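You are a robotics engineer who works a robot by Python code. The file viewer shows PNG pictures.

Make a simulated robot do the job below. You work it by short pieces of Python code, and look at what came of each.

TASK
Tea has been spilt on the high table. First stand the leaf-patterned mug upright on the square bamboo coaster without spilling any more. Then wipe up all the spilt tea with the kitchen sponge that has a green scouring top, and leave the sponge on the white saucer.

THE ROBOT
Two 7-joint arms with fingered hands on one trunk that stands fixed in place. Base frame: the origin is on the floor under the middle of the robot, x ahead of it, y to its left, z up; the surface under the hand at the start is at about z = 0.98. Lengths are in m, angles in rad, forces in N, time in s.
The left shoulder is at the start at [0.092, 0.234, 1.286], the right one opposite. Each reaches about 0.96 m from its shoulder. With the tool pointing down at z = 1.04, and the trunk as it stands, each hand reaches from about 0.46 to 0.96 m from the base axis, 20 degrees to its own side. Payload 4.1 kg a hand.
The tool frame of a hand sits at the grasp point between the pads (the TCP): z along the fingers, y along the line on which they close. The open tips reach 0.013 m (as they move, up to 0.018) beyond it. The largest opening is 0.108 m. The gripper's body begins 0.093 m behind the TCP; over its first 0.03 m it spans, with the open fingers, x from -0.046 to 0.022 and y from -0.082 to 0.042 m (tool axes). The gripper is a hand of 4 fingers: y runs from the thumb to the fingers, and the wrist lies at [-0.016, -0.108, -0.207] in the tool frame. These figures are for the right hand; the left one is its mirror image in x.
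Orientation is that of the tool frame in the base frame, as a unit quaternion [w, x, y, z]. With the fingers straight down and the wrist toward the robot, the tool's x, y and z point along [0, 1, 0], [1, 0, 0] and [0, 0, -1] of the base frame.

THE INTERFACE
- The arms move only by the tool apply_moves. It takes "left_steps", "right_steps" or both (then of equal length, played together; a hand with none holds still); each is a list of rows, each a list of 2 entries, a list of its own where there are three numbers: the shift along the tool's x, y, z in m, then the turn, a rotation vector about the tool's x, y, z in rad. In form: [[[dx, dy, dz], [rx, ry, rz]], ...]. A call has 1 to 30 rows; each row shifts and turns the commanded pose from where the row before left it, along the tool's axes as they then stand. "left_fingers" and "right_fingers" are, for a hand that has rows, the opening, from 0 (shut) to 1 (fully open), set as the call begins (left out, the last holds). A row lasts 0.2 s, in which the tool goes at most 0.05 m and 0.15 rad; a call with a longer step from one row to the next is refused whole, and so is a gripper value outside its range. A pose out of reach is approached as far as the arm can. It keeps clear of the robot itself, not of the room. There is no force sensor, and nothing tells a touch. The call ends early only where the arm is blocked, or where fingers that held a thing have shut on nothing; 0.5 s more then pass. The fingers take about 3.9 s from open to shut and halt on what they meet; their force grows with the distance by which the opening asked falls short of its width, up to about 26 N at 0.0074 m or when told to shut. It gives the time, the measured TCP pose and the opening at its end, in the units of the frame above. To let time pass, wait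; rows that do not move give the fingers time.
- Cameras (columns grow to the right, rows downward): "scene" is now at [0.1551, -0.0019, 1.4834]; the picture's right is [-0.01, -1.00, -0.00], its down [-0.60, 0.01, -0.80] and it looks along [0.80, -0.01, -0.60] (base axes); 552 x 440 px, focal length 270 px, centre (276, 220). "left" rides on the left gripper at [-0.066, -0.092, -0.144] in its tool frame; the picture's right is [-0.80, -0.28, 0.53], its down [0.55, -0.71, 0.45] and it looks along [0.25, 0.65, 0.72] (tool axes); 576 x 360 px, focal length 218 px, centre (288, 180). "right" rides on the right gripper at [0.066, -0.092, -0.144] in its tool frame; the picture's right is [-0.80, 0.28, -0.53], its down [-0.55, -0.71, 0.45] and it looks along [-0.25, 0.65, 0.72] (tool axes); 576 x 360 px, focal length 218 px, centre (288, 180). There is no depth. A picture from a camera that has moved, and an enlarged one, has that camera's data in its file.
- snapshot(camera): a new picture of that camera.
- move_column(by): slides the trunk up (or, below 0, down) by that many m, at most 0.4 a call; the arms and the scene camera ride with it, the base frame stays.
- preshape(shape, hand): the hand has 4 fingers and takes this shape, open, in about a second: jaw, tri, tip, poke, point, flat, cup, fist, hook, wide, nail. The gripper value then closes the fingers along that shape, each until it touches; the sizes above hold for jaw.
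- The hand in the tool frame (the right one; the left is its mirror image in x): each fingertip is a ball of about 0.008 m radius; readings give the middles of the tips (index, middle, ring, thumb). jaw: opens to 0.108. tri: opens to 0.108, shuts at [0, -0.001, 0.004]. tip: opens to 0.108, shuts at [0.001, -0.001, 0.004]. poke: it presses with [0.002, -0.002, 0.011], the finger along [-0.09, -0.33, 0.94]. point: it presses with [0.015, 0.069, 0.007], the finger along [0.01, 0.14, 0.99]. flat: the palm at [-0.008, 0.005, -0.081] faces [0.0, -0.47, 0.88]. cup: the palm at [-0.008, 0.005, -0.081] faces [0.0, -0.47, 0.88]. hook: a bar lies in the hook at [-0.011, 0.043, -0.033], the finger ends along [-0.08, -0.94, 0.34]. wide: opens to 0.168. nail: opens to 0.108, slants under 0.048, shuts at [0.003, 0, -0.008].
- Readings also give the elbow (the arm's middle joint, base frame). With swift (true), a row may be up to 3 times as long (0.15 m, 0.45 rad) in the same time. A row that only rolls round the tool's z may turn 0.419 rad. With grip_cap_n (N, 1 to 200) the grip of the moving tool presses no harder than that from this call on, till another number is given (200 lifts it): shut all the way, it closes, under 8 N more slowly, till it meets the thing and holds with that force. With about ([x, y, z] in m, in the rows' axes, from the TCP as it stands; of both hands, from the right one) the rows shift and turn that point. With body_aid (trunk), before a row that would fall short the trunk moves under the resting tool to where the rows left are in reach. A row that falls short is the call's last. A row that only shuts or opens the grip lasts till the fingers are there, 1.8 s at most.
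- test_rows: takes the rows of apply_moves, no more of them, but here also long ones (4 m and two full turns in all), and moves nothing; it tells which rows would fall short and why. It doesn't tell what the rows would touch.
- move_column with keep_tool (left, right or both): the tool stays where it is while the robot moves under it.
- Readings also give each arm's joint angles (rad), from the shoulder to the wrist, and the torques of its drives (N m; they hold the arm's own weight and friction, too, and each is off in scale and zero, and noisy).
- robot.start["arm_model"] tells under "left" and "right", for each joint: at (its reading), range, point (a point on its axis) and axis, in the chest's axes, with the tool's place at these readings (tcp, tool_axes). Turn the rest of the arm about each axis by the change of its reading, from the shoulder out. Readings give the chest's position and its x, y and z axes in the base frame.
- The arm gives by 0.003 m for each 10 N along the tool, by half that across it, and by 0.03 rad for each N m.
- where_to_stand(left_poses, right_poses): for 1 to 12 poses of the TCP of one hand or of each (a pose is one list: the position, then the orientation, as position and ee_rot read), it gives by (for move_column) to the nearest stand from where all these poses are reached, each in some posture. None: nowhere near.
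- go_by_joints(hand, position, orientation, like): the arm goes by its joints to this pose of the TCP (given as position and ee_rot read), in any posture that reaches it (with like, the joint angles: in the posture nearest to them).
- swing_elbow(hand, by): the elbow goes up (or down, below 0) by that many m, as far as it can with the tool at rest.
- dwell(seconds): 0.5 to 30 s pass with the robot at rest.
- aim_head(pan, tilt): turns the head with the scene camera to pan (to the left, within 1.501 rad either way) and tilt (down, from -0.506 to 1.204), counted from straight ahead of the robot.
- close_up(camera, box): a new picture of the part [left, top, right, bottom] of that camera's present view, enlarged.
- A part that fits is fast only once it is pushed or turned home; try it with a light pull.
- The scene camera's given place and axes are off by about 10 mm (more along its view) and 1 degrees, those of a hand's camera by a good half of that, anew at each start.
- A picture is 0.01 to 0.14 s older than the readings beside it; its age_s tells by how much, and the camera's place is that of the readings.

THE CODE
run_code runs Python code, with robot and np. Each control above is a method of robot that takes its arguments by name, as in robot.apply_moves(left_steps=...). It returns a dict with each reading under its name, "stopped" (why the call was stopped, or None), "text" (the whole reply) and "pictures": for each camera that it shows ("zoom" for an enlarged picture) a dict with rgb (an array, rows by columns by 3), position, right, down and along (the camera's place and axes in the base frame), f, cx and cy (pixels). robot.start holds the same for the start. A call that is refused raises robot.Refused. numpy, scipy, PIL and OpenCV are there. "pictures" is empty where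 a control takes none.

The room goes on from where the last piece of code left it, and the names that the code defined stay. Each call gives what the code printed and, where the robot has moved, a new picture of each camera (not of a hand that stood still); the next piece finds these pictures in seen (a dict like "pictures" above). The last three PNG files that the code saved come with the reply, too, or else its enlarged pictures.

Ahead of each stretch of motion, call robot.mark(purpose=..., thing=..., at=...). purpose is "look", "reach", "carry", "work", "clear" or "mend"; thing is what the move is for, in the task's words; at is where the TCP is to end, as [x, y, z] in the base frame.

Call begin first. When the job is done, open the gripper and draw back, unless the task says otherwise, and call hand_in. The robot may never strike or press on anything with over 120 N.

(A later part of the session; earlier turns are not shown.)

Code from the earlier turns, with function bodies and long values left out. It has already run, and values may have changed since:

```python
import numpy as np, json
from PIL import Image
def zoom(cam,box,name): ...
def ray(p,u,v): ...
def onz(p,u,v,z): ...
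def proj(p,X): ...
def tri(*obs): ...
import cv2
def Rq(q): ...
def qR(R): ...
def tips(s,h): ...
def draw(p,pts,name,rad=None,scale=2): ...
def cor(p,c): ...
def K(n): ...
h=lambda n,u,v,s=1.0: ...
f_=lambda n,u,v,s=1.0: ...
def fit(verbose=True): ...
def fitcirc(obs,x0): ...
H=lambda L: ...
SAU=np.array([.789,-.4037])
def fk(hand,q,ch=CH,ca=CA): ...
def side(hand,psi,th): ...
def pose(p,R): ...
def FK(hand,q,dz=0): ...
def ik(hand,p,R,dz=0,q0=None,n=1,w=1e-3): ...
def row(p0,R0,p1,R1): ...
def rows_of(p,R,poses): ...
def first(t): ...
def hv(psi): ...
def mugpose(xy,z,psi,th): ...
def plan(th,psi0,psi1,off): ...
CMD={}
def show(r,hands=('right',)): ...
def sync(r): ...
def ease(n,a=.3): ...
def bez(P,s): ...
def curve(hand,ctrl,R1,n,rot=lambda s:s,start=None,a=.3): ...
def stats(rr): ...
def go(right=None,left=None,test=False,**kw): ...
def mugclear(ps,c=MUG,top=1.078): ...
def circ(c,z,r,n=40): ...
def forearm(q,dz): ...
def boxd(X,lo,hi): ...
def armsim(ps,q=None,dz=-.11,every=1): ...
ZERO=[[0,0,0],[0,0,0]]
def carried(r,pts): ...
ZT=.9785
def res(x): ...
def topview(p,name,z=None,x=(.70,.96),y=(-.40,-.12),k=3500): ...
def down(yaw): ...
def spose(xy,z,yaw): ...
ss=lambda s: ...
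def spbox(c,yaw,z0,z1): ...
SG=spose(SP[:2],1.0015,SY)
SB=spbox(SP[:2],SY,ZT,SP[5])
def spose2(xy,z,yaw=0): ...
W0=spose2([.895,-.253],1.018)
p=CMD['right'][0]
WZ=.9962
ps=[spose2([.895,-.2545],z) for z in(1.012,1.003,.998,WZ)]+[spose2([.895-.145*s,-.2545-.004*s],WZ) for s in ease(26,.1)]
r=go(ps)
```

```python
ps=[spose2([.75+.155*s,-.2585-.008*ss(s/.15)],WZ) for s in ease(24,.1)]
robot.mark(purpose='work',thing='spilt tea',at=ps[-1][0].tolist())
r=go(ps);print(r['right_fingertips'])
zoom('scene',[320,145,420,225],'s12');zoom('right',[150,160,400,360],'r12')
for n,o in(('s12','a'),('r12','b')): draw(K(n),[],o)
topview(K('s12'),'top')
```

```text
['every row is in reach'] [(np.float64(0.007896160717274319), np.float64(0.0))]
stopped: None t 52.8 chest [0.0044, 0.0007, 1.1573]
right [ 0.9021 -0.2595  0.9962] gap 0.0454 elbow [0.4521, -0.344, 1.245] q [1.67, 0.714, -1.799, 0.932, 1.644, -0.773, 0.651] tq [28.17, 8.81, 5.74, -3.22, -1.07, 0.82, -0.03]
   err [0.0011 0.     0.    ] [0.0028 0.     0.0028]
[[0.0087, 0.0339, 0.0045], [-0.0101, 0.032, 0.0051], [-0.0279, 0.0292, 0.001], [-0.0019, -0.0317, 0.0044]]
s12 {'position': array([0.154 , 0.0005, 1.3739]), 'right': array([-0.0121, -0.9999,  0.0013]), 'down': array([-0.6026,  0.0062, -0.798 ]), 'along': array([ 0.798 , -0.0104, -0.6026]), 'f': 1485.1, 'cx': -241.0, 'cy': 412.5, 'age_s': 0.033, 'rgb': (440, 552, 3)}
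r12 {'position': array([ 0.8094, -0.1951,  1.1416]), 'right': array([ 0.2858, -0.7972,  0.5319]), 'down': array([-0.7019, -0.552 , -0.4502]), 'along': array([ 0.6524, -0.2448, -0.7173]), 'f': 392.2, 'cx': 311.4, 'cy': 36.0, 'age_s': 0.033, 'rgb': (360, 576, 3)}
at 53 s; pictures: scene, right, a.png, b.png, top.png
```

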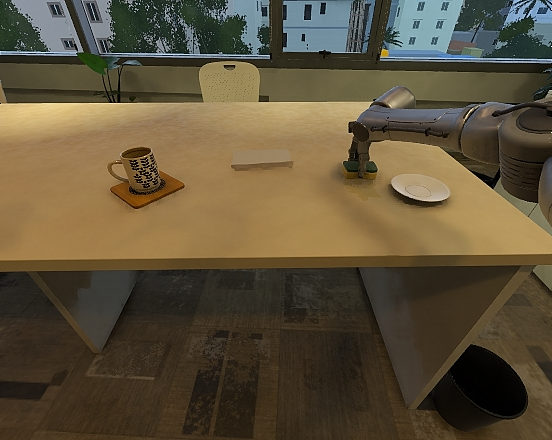

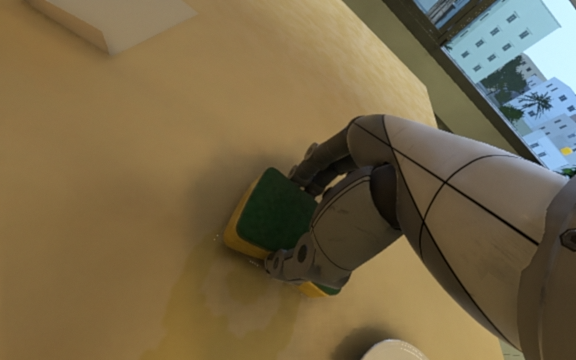

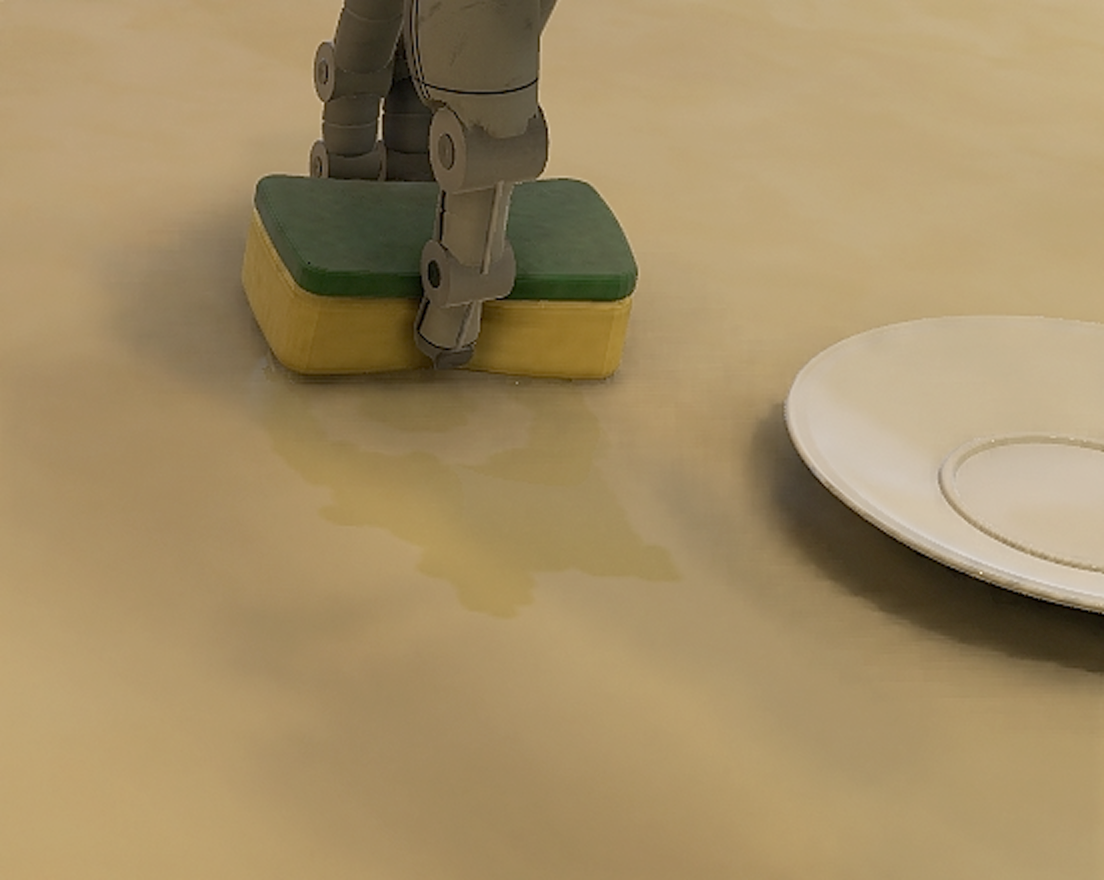

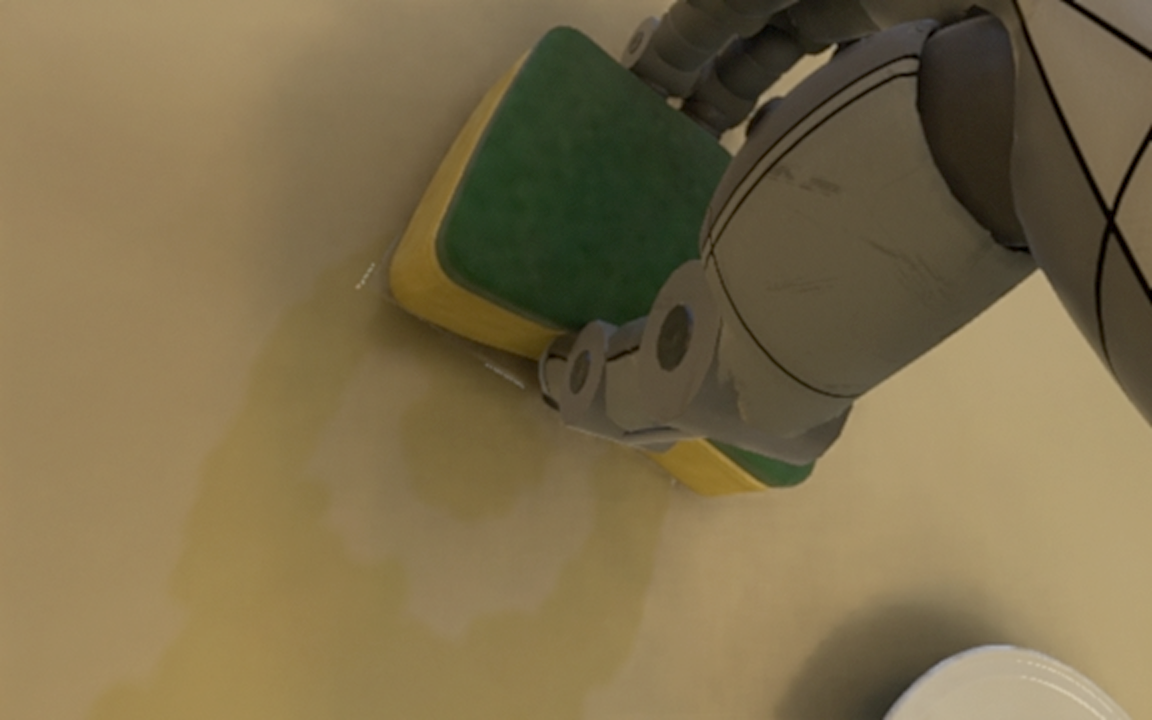

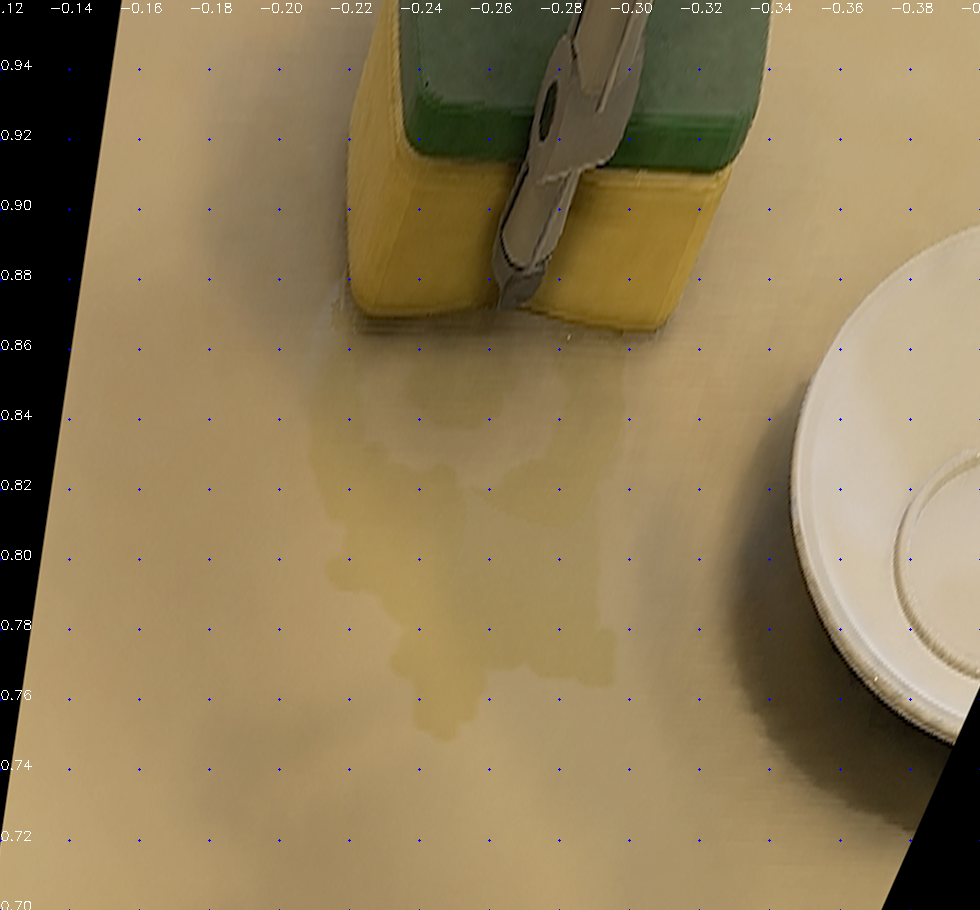

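```python
def warp(p,x=(.70,.96),y=(-.36,-.16),k=2000):
    xs=np.arange(x[1],x[0],-1/k);ys=np.arange(y[1],y[0],-1/k);X,Y=np.meshgrid(xs,ys,indexing='ij')
    uv=proj(p,np.stack([X.ravel(),Y.ravel(),np.full(X.size,ZT)],1)).astype(np.float32)-.5
    return cv2.remap(p['rgb'],uv[:,0].reshape(X.shape),uv[:,1].reshape(X.shape),cv2.INTER_LINEAR).astype(float)
def ratio(n):
    im=cv2.GaussianBlur(warp(K(n)),(0,0),2);return im[...,2]/(im[...,1]+1e-3)
def rmap(names,out='rm'):
    ims=[]
    for n in names:
        a=ratio(n);im=cv2.applyColorMap(np.clip((a-.45)/.3*255,0,255).astype(np.uint8),cv2.COLORMAP_JET)[...,::-1].copy();cv2.putText(im,n,(5,15),0,.5,(255,255,255),1);ims.append(im)
    Image.fromarray(np.hstack(ims)).save(out+'.png')
def at(a,x,y): return round(float(a[int((.96-x)*2000),int((-.16-y)*2000)]),3)
for n in('s11','r11','s12','r12'):
    a=ratio(n);print(n,[at(a,*p) for p in[(.84,-.19),(.84,-.214),(.85,-.248),(.81,-.23),(.79,-.27)]])
rmap(['s11','s12','r12'])
```

```text
s11 [0.621, 0.554, 0.534, 0.61, 0.523]
r11 [0.632, 0.492, 0.529, 0.511, 0.507]
s12 [0.596, 0.512, 0.494, 0.498, 0.54]
r12 [0.59, 0.488, 0.462, 0.478, 0.0]
at 53 s; pictures: rm.png
```

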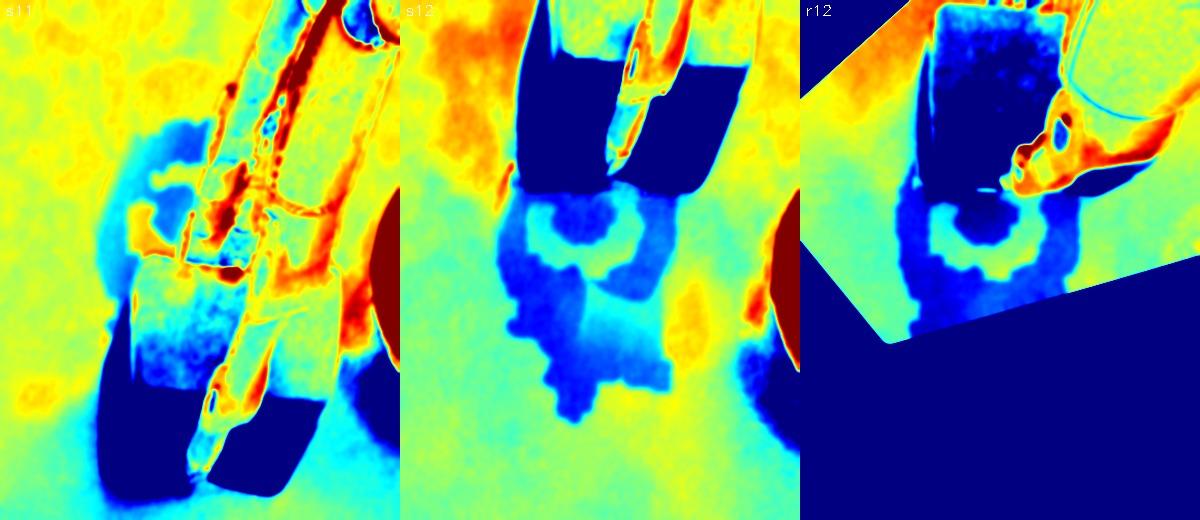

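```python
for n in('r10','r12'):
    im=cv2.GaussianBlur(warp(K(n)),(0,0),2);print(n,[im[int((.96-x)*2000),int((-.16-y)*2000)].round(0) for x,y in[(.82,-.195),(.83,-.25),(.84,-.216),(.85,-.25),(.81,-.235)]])
WZ=.9932
ps=[spose2([.905+.002*np.sin(np.pi*s),-.2665+.0225*s],.9962-.003*s) for s in(.15,.45,.78,1)]+[spose2([.905-.16*s,-.244],WZ) for s in ease(24,.08)]
robot.mark(purpose='work',thing='spilt tea',at=ps[-1][0].tolist())
r=go(ps);print(r['right_fingertips'],tips(r,'right')[:,2])
zoom('scene',[320,145,420,225],'s13');zoom('right',[180,100,400,340],'r13')
for n,o in(('s13','a'),('r13','b')): draw(K(n),[],o)
rmap(['s13','r11','r13'])
```

```text
r10 [array([133., 105.,  61.]), array([114.,  93.,  58.]), array([81., 56.,  4.]), array([65., 43.,  3.]), array([92., 65.,  6.])]
r12 [array([125., 100.,  59.]), array([107.,  87.,  52.]), array([106.,  84.,  41.]), array([83., 66., 30.]), array([125.,  99.,  47.])]
['every row is in reach'] [(np.float64(0.007523394543814371), np.float64(0.0))]
stopped: None t 58.7 chest [0.0043, 0.0008, 1.1572]
right [ 0.7413 -0.2382  0.9942] gap 0.0459 elbow [0.3741, -0.4551, 1.3131] q [1.817, 1.1, -1.972, 1.829, 1.122, -0.782, 1.377] tq [20.07, 5.09, 7.1, -1.46, -0.19, -0.2, -0.15]
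   err [ 0.0003 -0.0012  0.001 ] [-0.0028 -0.0085  0.0028]
[[0.0086, 0.0343, 0.0054], [-0.01, 0.0329, 0.0051], [-0.0274, 0.03, 0.001], [-0.002, -0.0303, 0.0028]] [0.9891 0.9894 0.9935 0.9911]
s13 {'position': array([0.1536, 0.0003, 1.373 ]), 'right': array([-0.0119, -0.9999,  0.0011]), 'down': array([-0.6024,  0.0063, -0.7982]), 'along': array([ 0.7981, -0.0102, -0.6024]), 'f': 1485.1, 'cx': -241.0, 'cy': 412.5, 'age_s': 0.022, 'rgb': (440, 552, 3)}
r13 {'position': array([ 0.6489, -0.1713,  1.1379]), 'right': array([ 0.2807, -0.7964,  0.5357]), 'down': array([-0.703 , -0.5505, -0.4501]), 'along': array([ 0.6534, -0.2502, -0.7145]), 'f': 326.8, 'cx': 285.0, 'cy': 120.0, 'age_s': 0.023, 'rgb': (360, 576, 3)}
at 59 s; pictures: scene, right, a.png, b.png, rm.png
```

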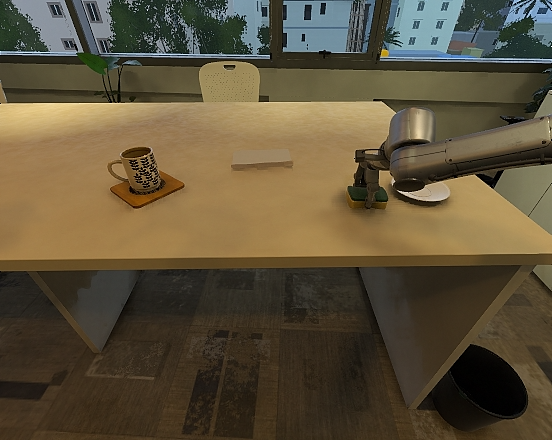

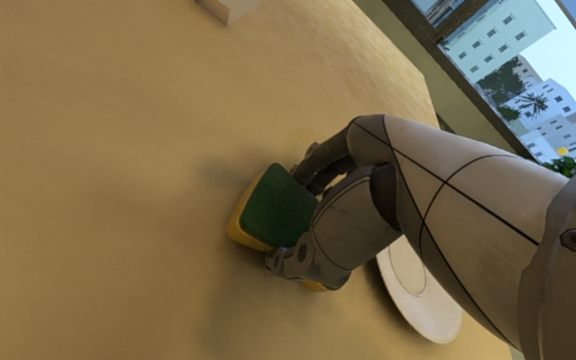

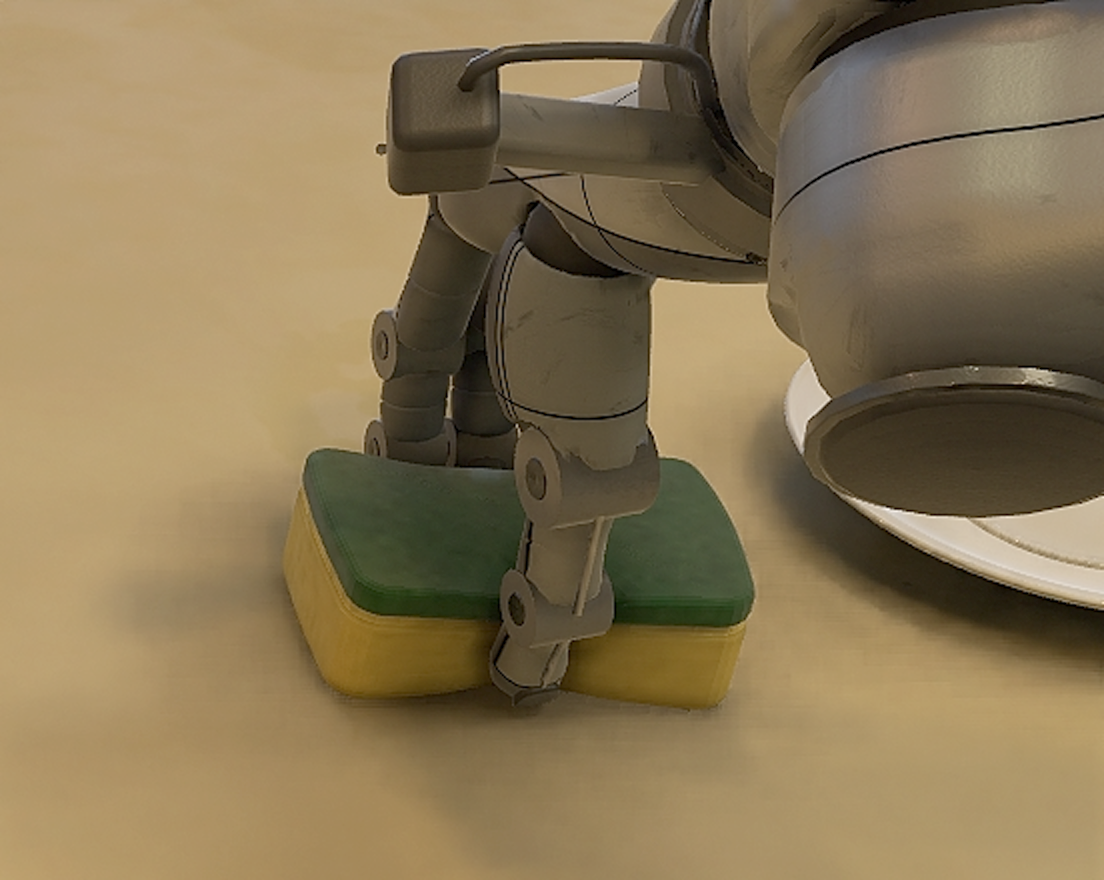

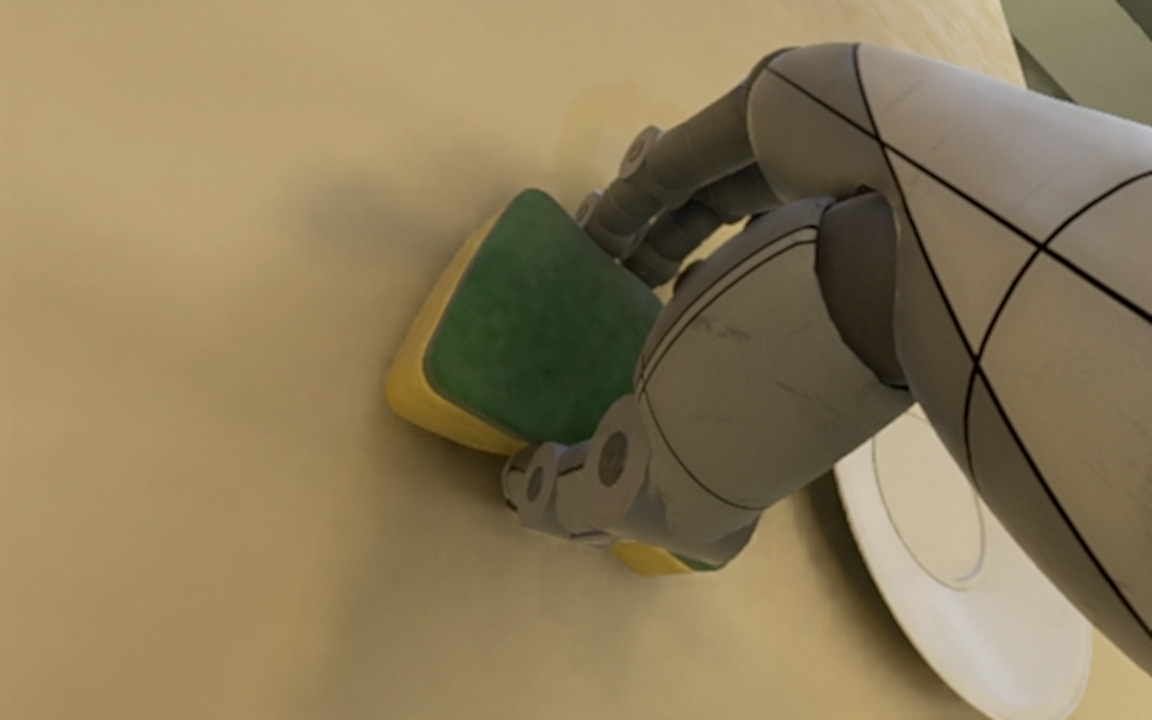

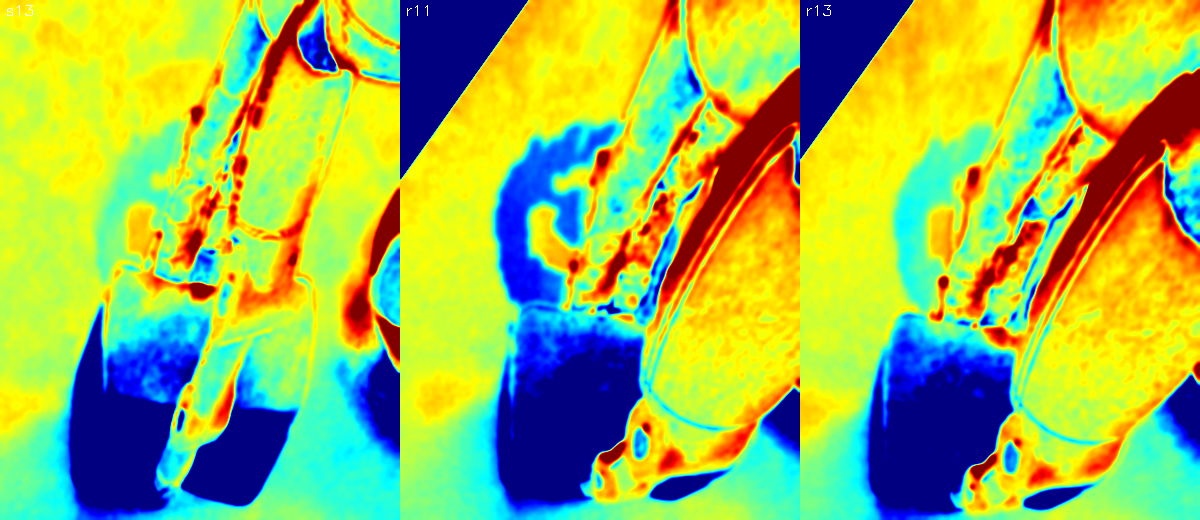

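```python
WZ=.9914
ps=[spose2([.745-.003*np.sin(np.pi*s),-.244-.019*s],.9932+(WZ-.9932)*s) for s in(.15,.45,.78,1)]+[spose2([.745+.16*s,-.263],WZ) for s in ease(24,.08)]
robot.mark(purpose='work',thing='spilt tea',at=ps[-1][0].tolist())
r=go(ps,right_fingers=.38);print(r['right_fingertips'],tips(r,'right')[:,2])
zoom('scene',[320,145,420,225],'s14');zoom('right',[150,160,400,360],'r14')
for n,o in(('s14','a'),('r14','b')): draw(K(n),[],o)
rmap(['s12','s14','r14'])
for n in('s14','r14'):
    a=ratio(n);print(n,[at(a,*p) for p in[(.84,-.19),(.84,-.214),(.85,-.248),(.81,-.23),(.79,-.27)]])
```

```text
['every row is in reach'] [(np.float64(0.007165595424850291), np.float64(0.0))]
stopped: None t 64.8 chest [0.004, 0.0022, 1.1586]
right [ 0.9015 -0.255   0.9934] gap 0.0404 elbow [0.4549, -0.335, 1.2489] q [1.681, 0.702, -1.836, 0.932, 1.662, -0.754, 0.665] tq [26.59, 8.66, 5.29, -3.33, -1.04, 0.73, 0.0]
   err [0.0005 0.001  0.002 ] [-0.0042  0.0014  0.0014]
[[0.0084, 0.0286, 0.0047], [-0.0105, 0.0283, 0.0035], [-0.0281, 0.0265, -0.0002], [-0.0011, -0.0243, 0.0029]] [0.9886 0.9899 0.9937 0.9905]
s14 {'position': array([0.1537, 0.0006, 1.3743]), 'right': array([-0.012 , -0.9999,  0.0014]), 'down': array([-0.6024,  0.0062, -0.7982]), 'along': array([ 0.7981, -0.0104, -0.6024]), 'f': 1485.1, 'cx': -241.0, 'cy': 412.5, 'age_s': 0.029, 'rgb': (440, 552, 3)}
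r14 {'position': array([ 0.8097, -0.1906,  1.1373]), 'right': array([ 0.2845, -0.7965,  0.5335]), 'down': array([-0.7037, -0.5513, -0.4481]), 'along': array([ 0.651 , -0.248 , -0.7174]), 'f': 392.2, 'cx': 311.4, 'cy': 36.0, 'age_s': 0.029, 'rgb': (360, 576, 3)}
s14 [0.588, 0.577, 0.544, 0.568, 0.592]
r14 [0.594, 0.577, 0.54, 0.565, 0.0]
at 65 s; pictures: scene, right, a.png, b.png, rm.png
```

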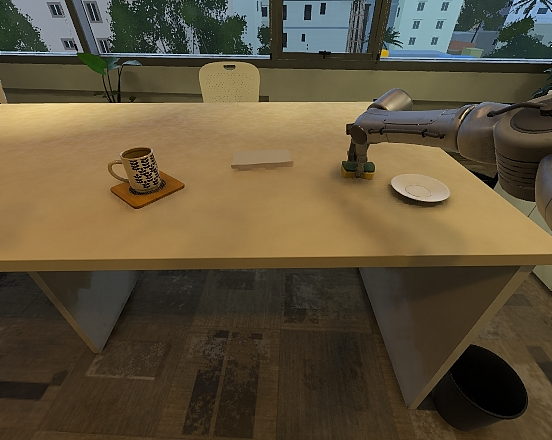

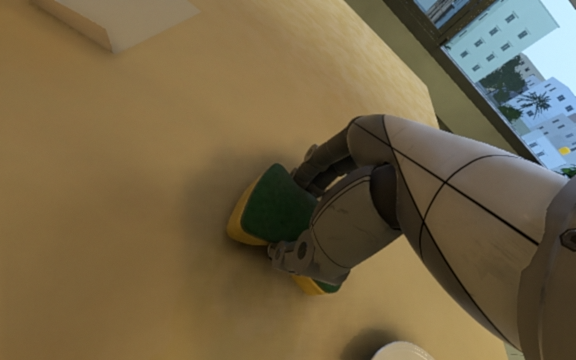

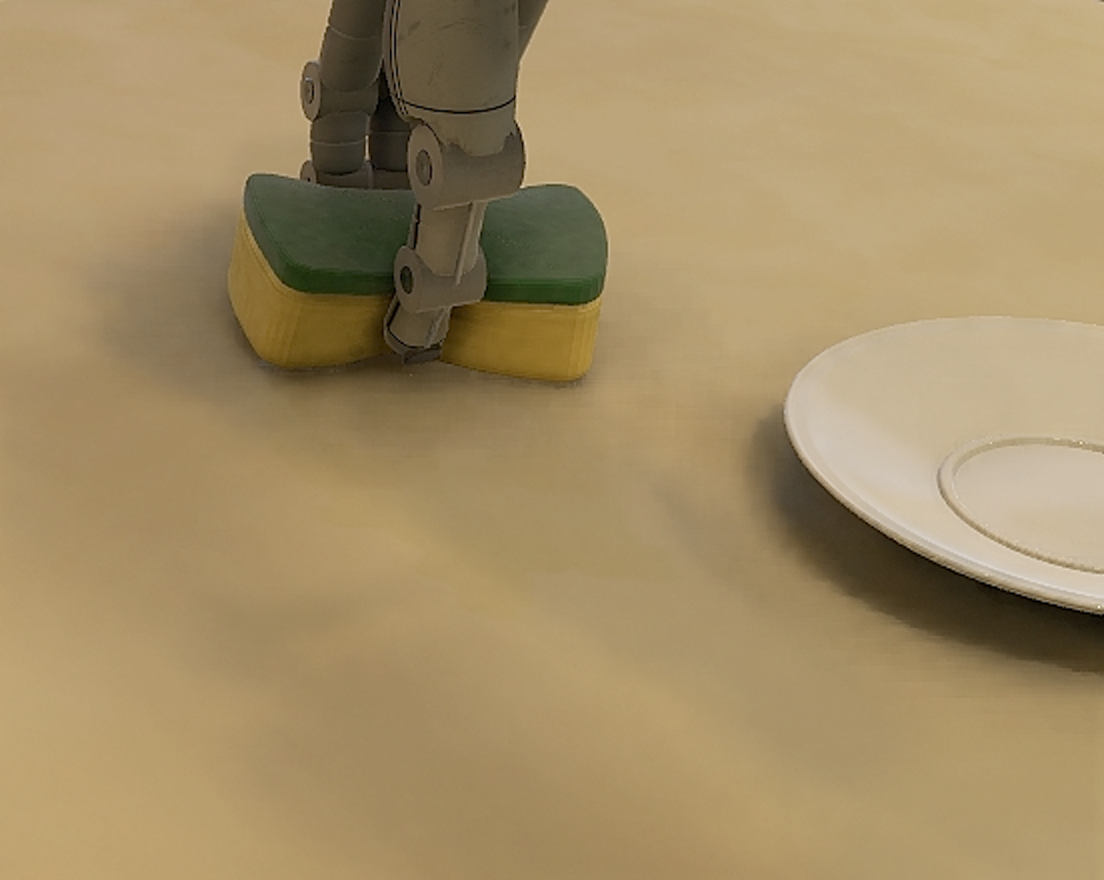

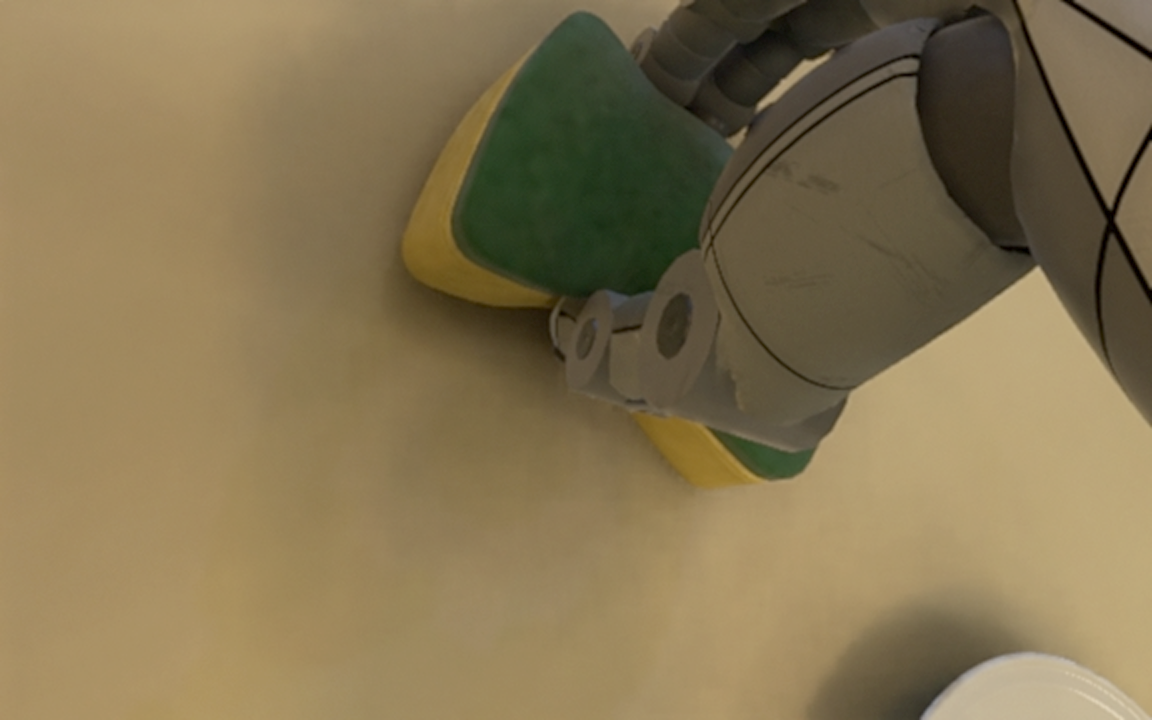

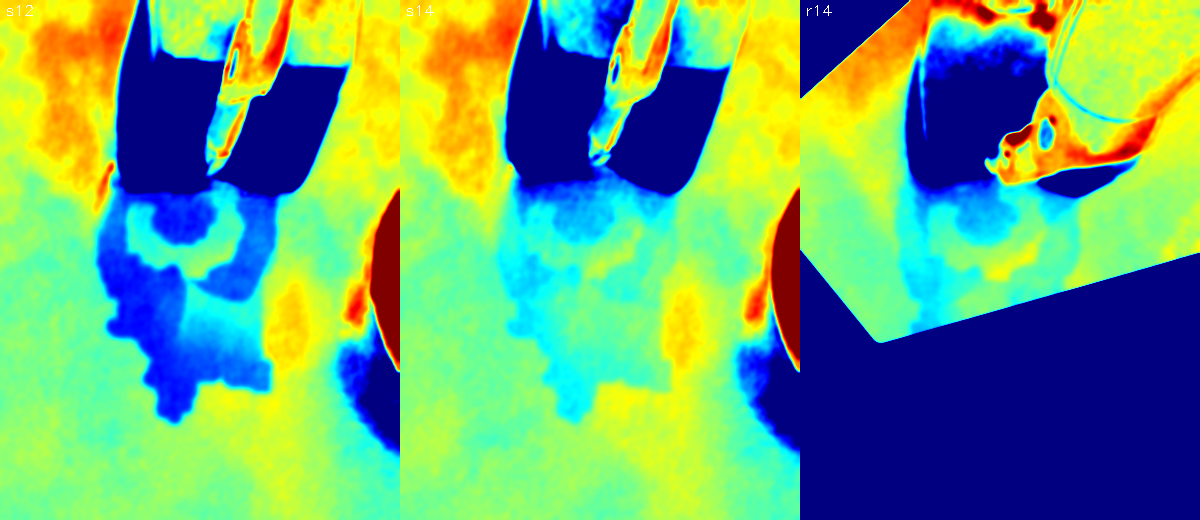

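```python
r=robot.dwell(seconds=4);show(r)
zoom('scene',[320,145,420,225],'s15');zoom('right',[150,160,400,360],'r15')
rmap(['s14','s15','r14','r15'])
def contrast(n):
    a=ratio(n)
    pr=[((.82,-.219),(.82,-.204)),((.795,-.222),(.785,-.217)),((.757,-.246),(.757,-.231)),((.77,-.285),(.757,-.285)),((.83,-.29),(.83,-.303))]
    return [round(at(a,*o)-at(a,*i),3) for i,o in pr]
for n in('s12','s14','s15','r12','r14','r15'): print(n,contrast(n))
```

```text
stopped: None t 68.9 chest [0.0041, 0.0023, 1.1586]
right [ 0.9019 -0.2548  0.9938] gap 0.0412 elbow [0.4549, -0.335, 1.2489] q [1.681, 0.702, -1.838, 0.934, 1.66, -0.752, 0.667] tq [26.04, 8.85, 5.21, -3.32, -0.68, 0.1, -0.22]
   err [0.0009 0.0012 0.0024] [-0.0042 -0.0014  0.0014]
s15 {'position': array([0.1537, 0.0007, 1.3743]), 'right': array([-0.012 , -0.9999,  0.0014]), 'down': array([-0.6024,  0.0061, -0.7982]), 'along': array([ 0.7981, -0.0105, -0.6024]), 'f': 1485.1, 'cx': -241.0, 'cy': 412.5, 'age_s': 0.045, 'rgb': (440, 552, 3)}
r15 {'position': array([ 0.8098, -0.1904,  1.1378]), 'right': array([ 0.2835, -0.7966,  0.5338]), 'down': array([-0.703 , -0.5512, -0.4492]), 'along': array([ 0.6521, -0.248 , -0.7164]), 'f': 392.2, 'cx': 311.4, 'cy': 36.0, 'age_s': 0.045, 'rgb': (360, 576, 3)}
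s12 [0.099, 0.098, 0.113, 0.11, 0.092]
s14 [0.029, 0.038, 0.044, 0.034, 0.013]
s15 [0.017, 0.017, 0.028, 0.02, 0.014]
r12 [0.11, -0.47, 0.0, 0.0, 0.11]
r14 [0.034, -0.542, 0.0, 0.0, 0.021]
r15 [0.02, -0.549, 0.0, 0.0, 0.012]
at 69 s; pictures: scene, s15.png, r15.png, rm.png
```

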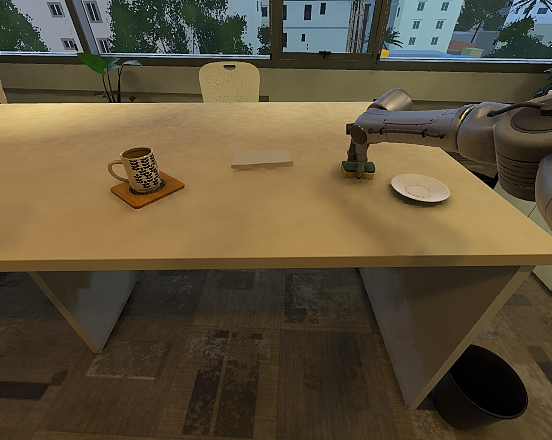

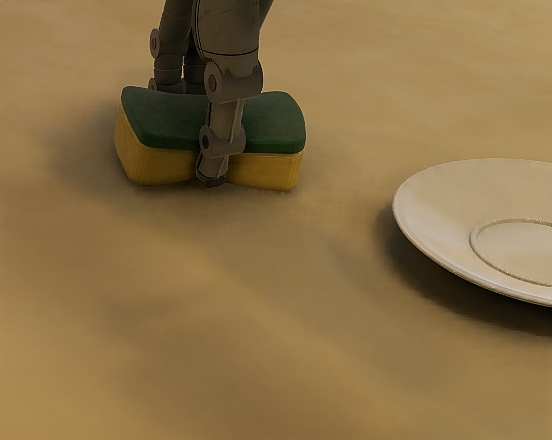

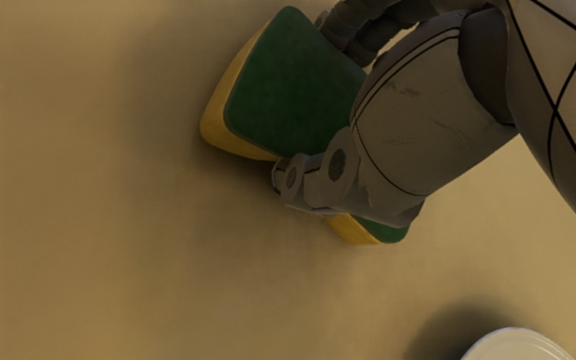

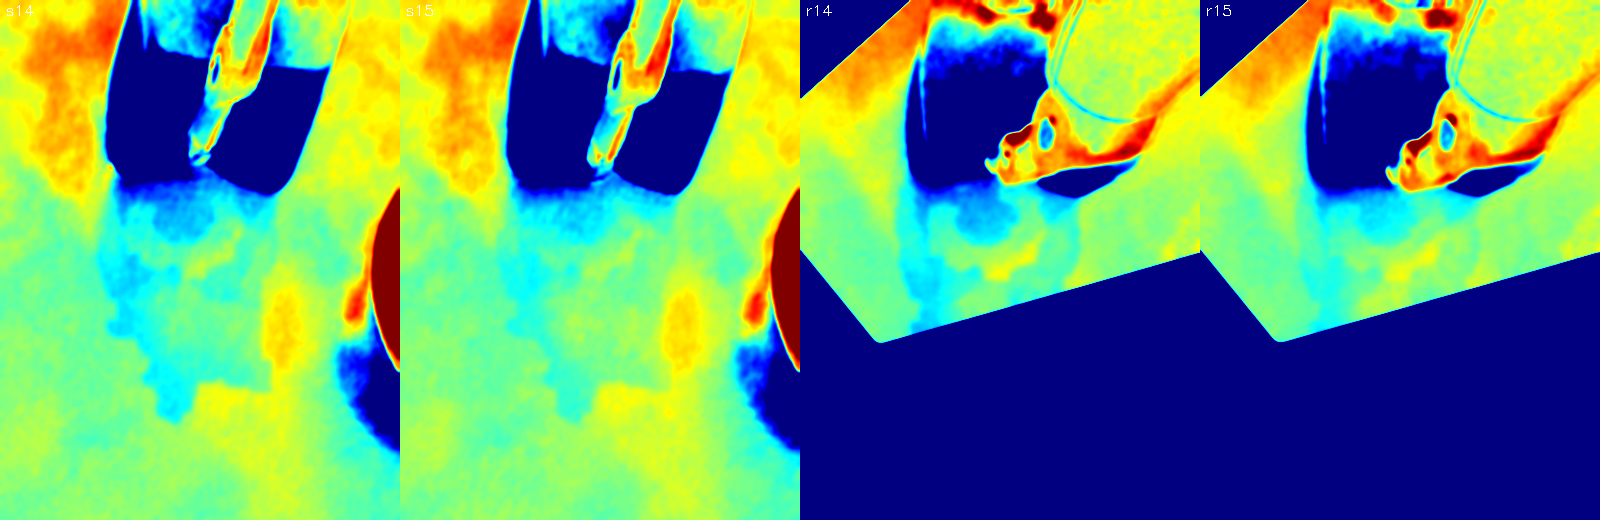

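```python
def spose3(xy,z,yaw=0):
    R=down(yaw);return (np.array([*xy,z])+0.005*R[:,0],R)
HV=spose3(SAU,1.024)
robot.mark(purpose='carry',thing='kitchen sponge with the green scouring top',at=spose3(SAU,1.008)[0].tolist())
p=CMD['right'][0]
ps=curve('right',[p+[0,0,.075],HV[0]+[.01,.015,.04],HV[0]],HV[1],14)
print([np.round(a,3).tolist() for a,b in ps])
r=go(ps,right_fingers=.42);print(r['right_fingertips'])
zoom('scene',[315,140,415,220],'s16');zoom('scene',[375,140,475,220],'s16b');zoom('right',[180,130,400,340],'r16')
draw(K('s16'),[],'a');draw(K('s16b'),carried(r,SB),'b');draw(K('r16'),carried(r,SB),'c')
```

```text
[[0.901, -0.256, 0.993], [0.9, -0.257, 1.001], [0.897, -0.261, 1.015], [0.888, -0.272, 1.03], [0.877, -0.286, 1.04], [0.864, -0.302, 1.047], [0.851, -0.319, 1.05], [0.838, -0.335, 1.052], [0.825, -0.352, 1.05], [0.812, -0.369, 1.047], [0.8, -0.384, 1.04], [0.792, -0.394, 1.032], [0.789, -0.398, 1.026], [0.789, -0.399, 1.024]]
['every row is in reach'] [(np.float64(0.021262857472883253), np.float64(0.0))]
stopped: None t 72.3 chest [0.0043, 0.0002, 1.1576]
right [ 0.7895 -0.4016  1.0226] gap 0.0436 elbow [0.3495, -0.4906, 1.3045] q [1.763, 1.208, -1.923, 1.496, 1.52, -0.689, 0.754] tq [24.04, 5.35, 9.18, -3.48, -1.17, 0.56, -0.01]
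   err [ 0.0005 -0.0029 -0.0014] [-0.0014 -0.0014  0.0014]
[[0.0093, 0.0289, 0.0034], [-0.0091, 0.0306, 0.0053], [-0.0277, 0.0252, 0.0011], [-0.0028, -0.0344, 0.0047]]
s16 {'position': array([ 0.1541, -0.0006,  1.3731]), 'right': array([-0.0121, -0.9999,  0.0005]), 'down': array([-0.6026,  0.0069, -0.798 ]), 'along': array([ 0.7979, -0.0099, -0.6027]), 'f': 1485.1, 'cx': -213.5, 'cy': 440.0, 'age_s': 0.041, 'rgb': (440, 552, 3)}
s16b {'position': array([ 0.1541, -0.0006,  1.3731]), 'right': array([-0.0121, -0.9999,  0.0005]), 'down': array([-0.6026,  0.0069, -0.798 ]), 'along': array([ 0.7979, -0.0099, -0.6027]), 'f': 1485.1, 'cx': -543.5, 'cy': 440.0, 'age_s': 0.041, 'rgb': (440, 552, 3)}
r16 {'position': array([ 0.6985, -0.3342,  1.1678]), 'right': array([ 0.283 , -0.7978,  0.5323]), 'down': array([-0.7039, -0.5498, -0.4497]), 'along': array([ 0.6514, -0.2474, -0.7172]), 'f': 373.5, 'cx': 284.6, 'cy': 85.7, 'age_s': 0.041, 'rgb': (360, 576, 3)}
at 72 s; pictures: scene, right, a.png, b.png, c.png
```

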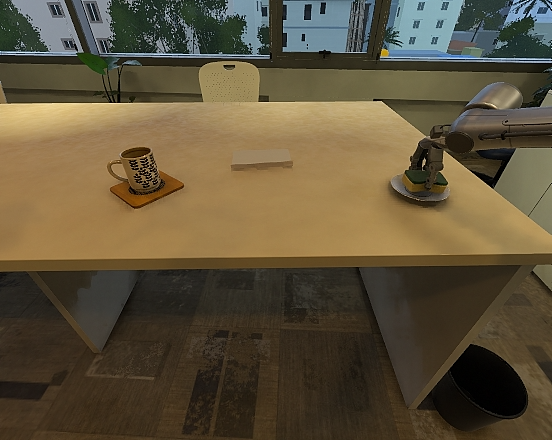

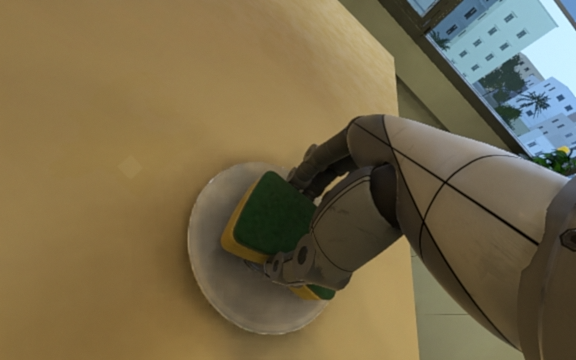

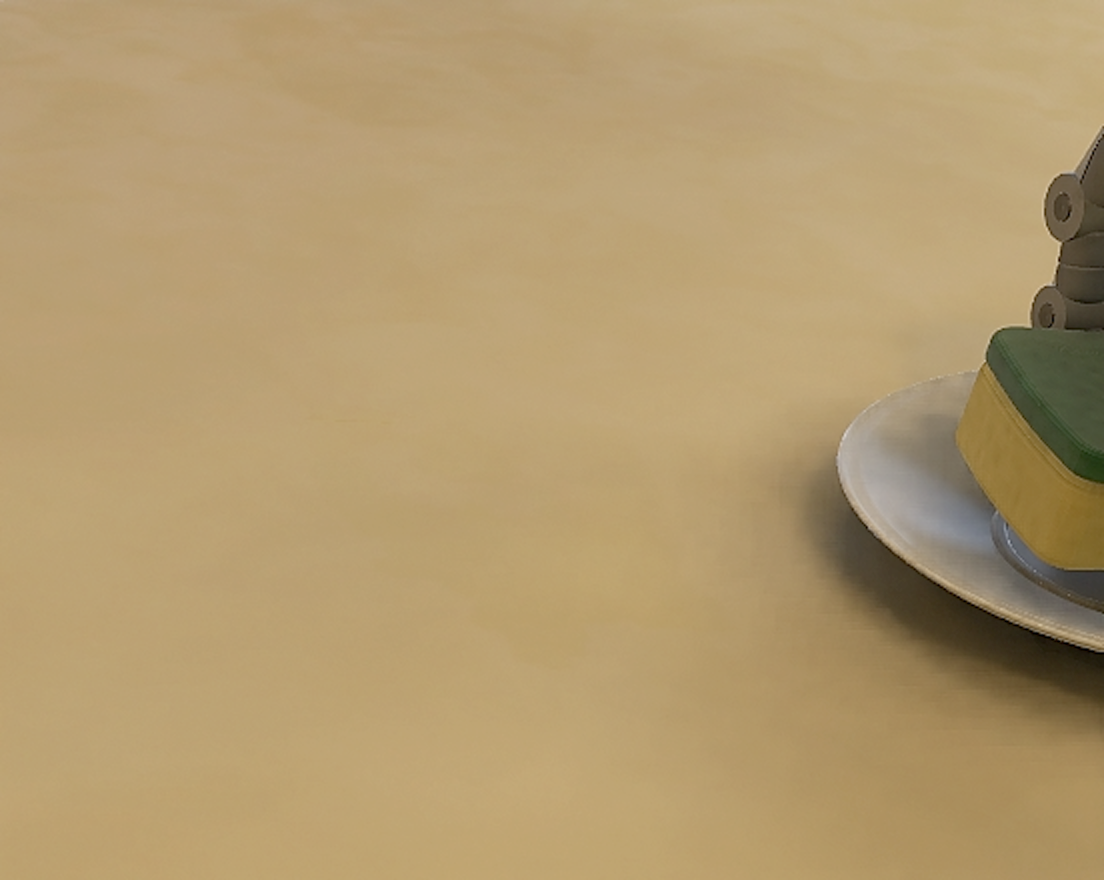

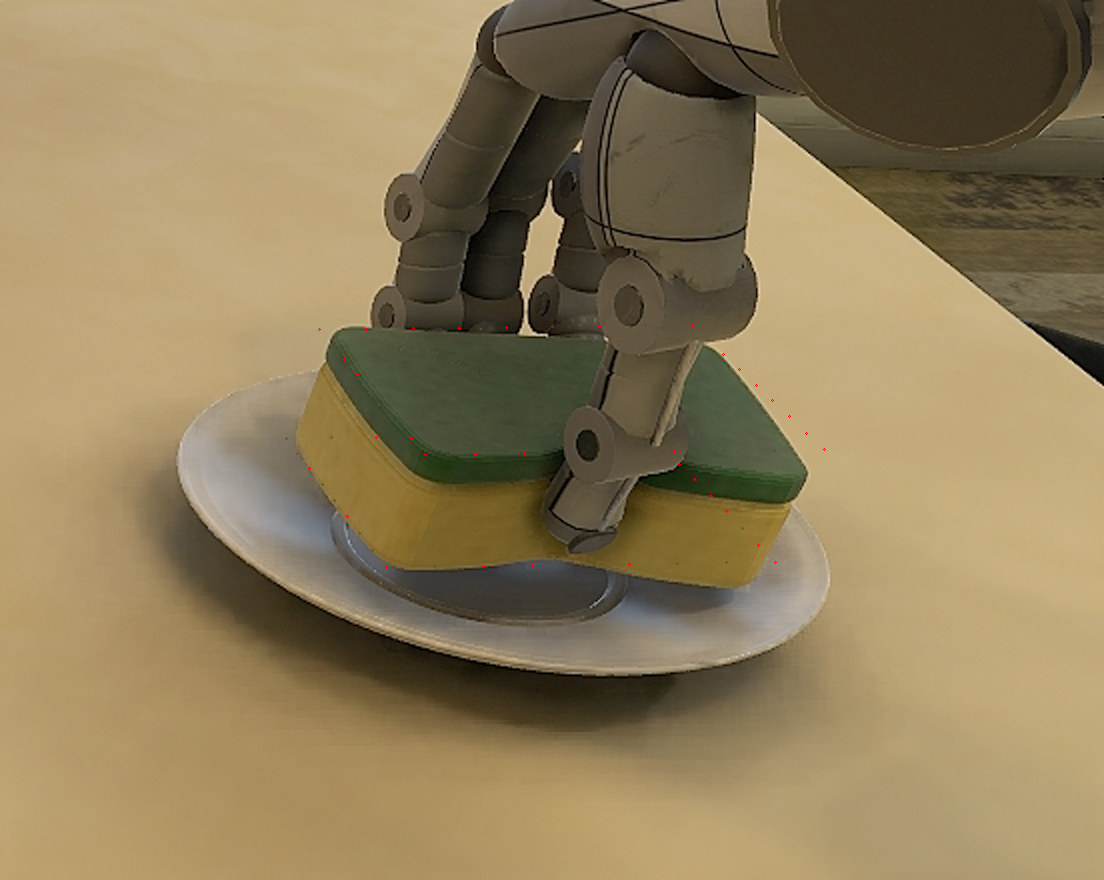

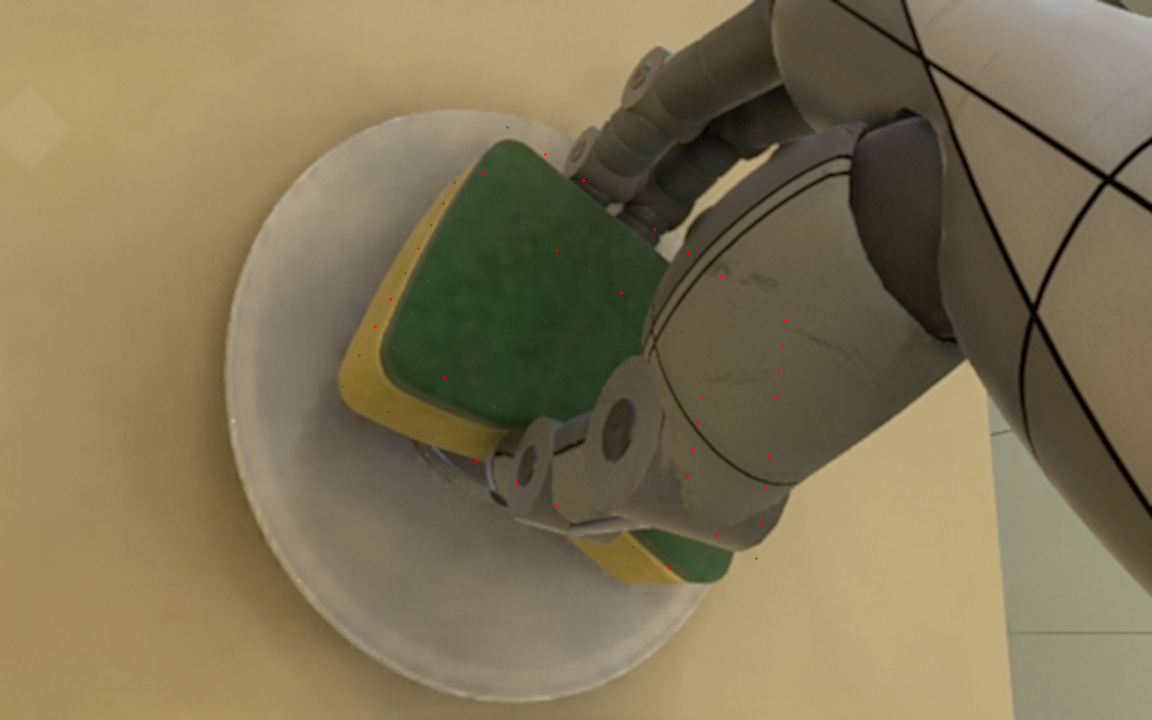

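```python
zoom('right',[50,50,290,200],'r16w');zoom('scene',[240,150,350,238],'s16p');zoom('scene',[145,150,255,238],'s16q')
topview(K('r16w'),'a');draw(K('s16p'),[],'b');draw(K('s16q'),[],'c')
print(contrast('s16'),contrast('r16w'))
```

```text
r16w {'position': array([ 0.6985, -0.3342,  1.1678]), 'right': array([ 0.283 , -0.7978,  0.5323]), 'down': array([-0.7039, -0.5498, -0.4497]), 'along': array([ 0.6514, -0.2474, -0.7172]), 'f': 522.9, 'cx': 571.2, 'cy': 312.0, 'age_s': 0.041, 'rgb': (360, 576, 3)}
s16p {'position': array([ 0.1541, -0.0006,  1.3731]), 'right': array([-0.0121, -0.9999,  0.0005]), 'down': array([-0.6026,  0.0069, -0.798 ]), 'along': array([ 0.7979, -0.0099, -0.6027]), 'f': 1350.1, 'cx': 181.0, 'cy': 350.0, 'age_s': 0.041, 'rgb': (440, 552, 3)}
s16q {'position': array([ 0.1541, -0.0006,  1.3731]), 'right': array([-0.0121, -0.9999,  0.0005]), 'down': array([-0.6026,  0.0069, -0.798 ]), 'along': array([ 0.7979, -0.0099, -0.6027]), 'f': 1350.1, 'cx': 656.0, 'cy': 350.0, 'age_s': 0.041, 'rgb': (440, 552, 3)}
[0.024, 0.016, 0.029, 0.017, 0.017] [0.027, 0.023, 0.031, 0.033, 0.019]
at 72 s; pictures: a.png, b.png, c.png
```

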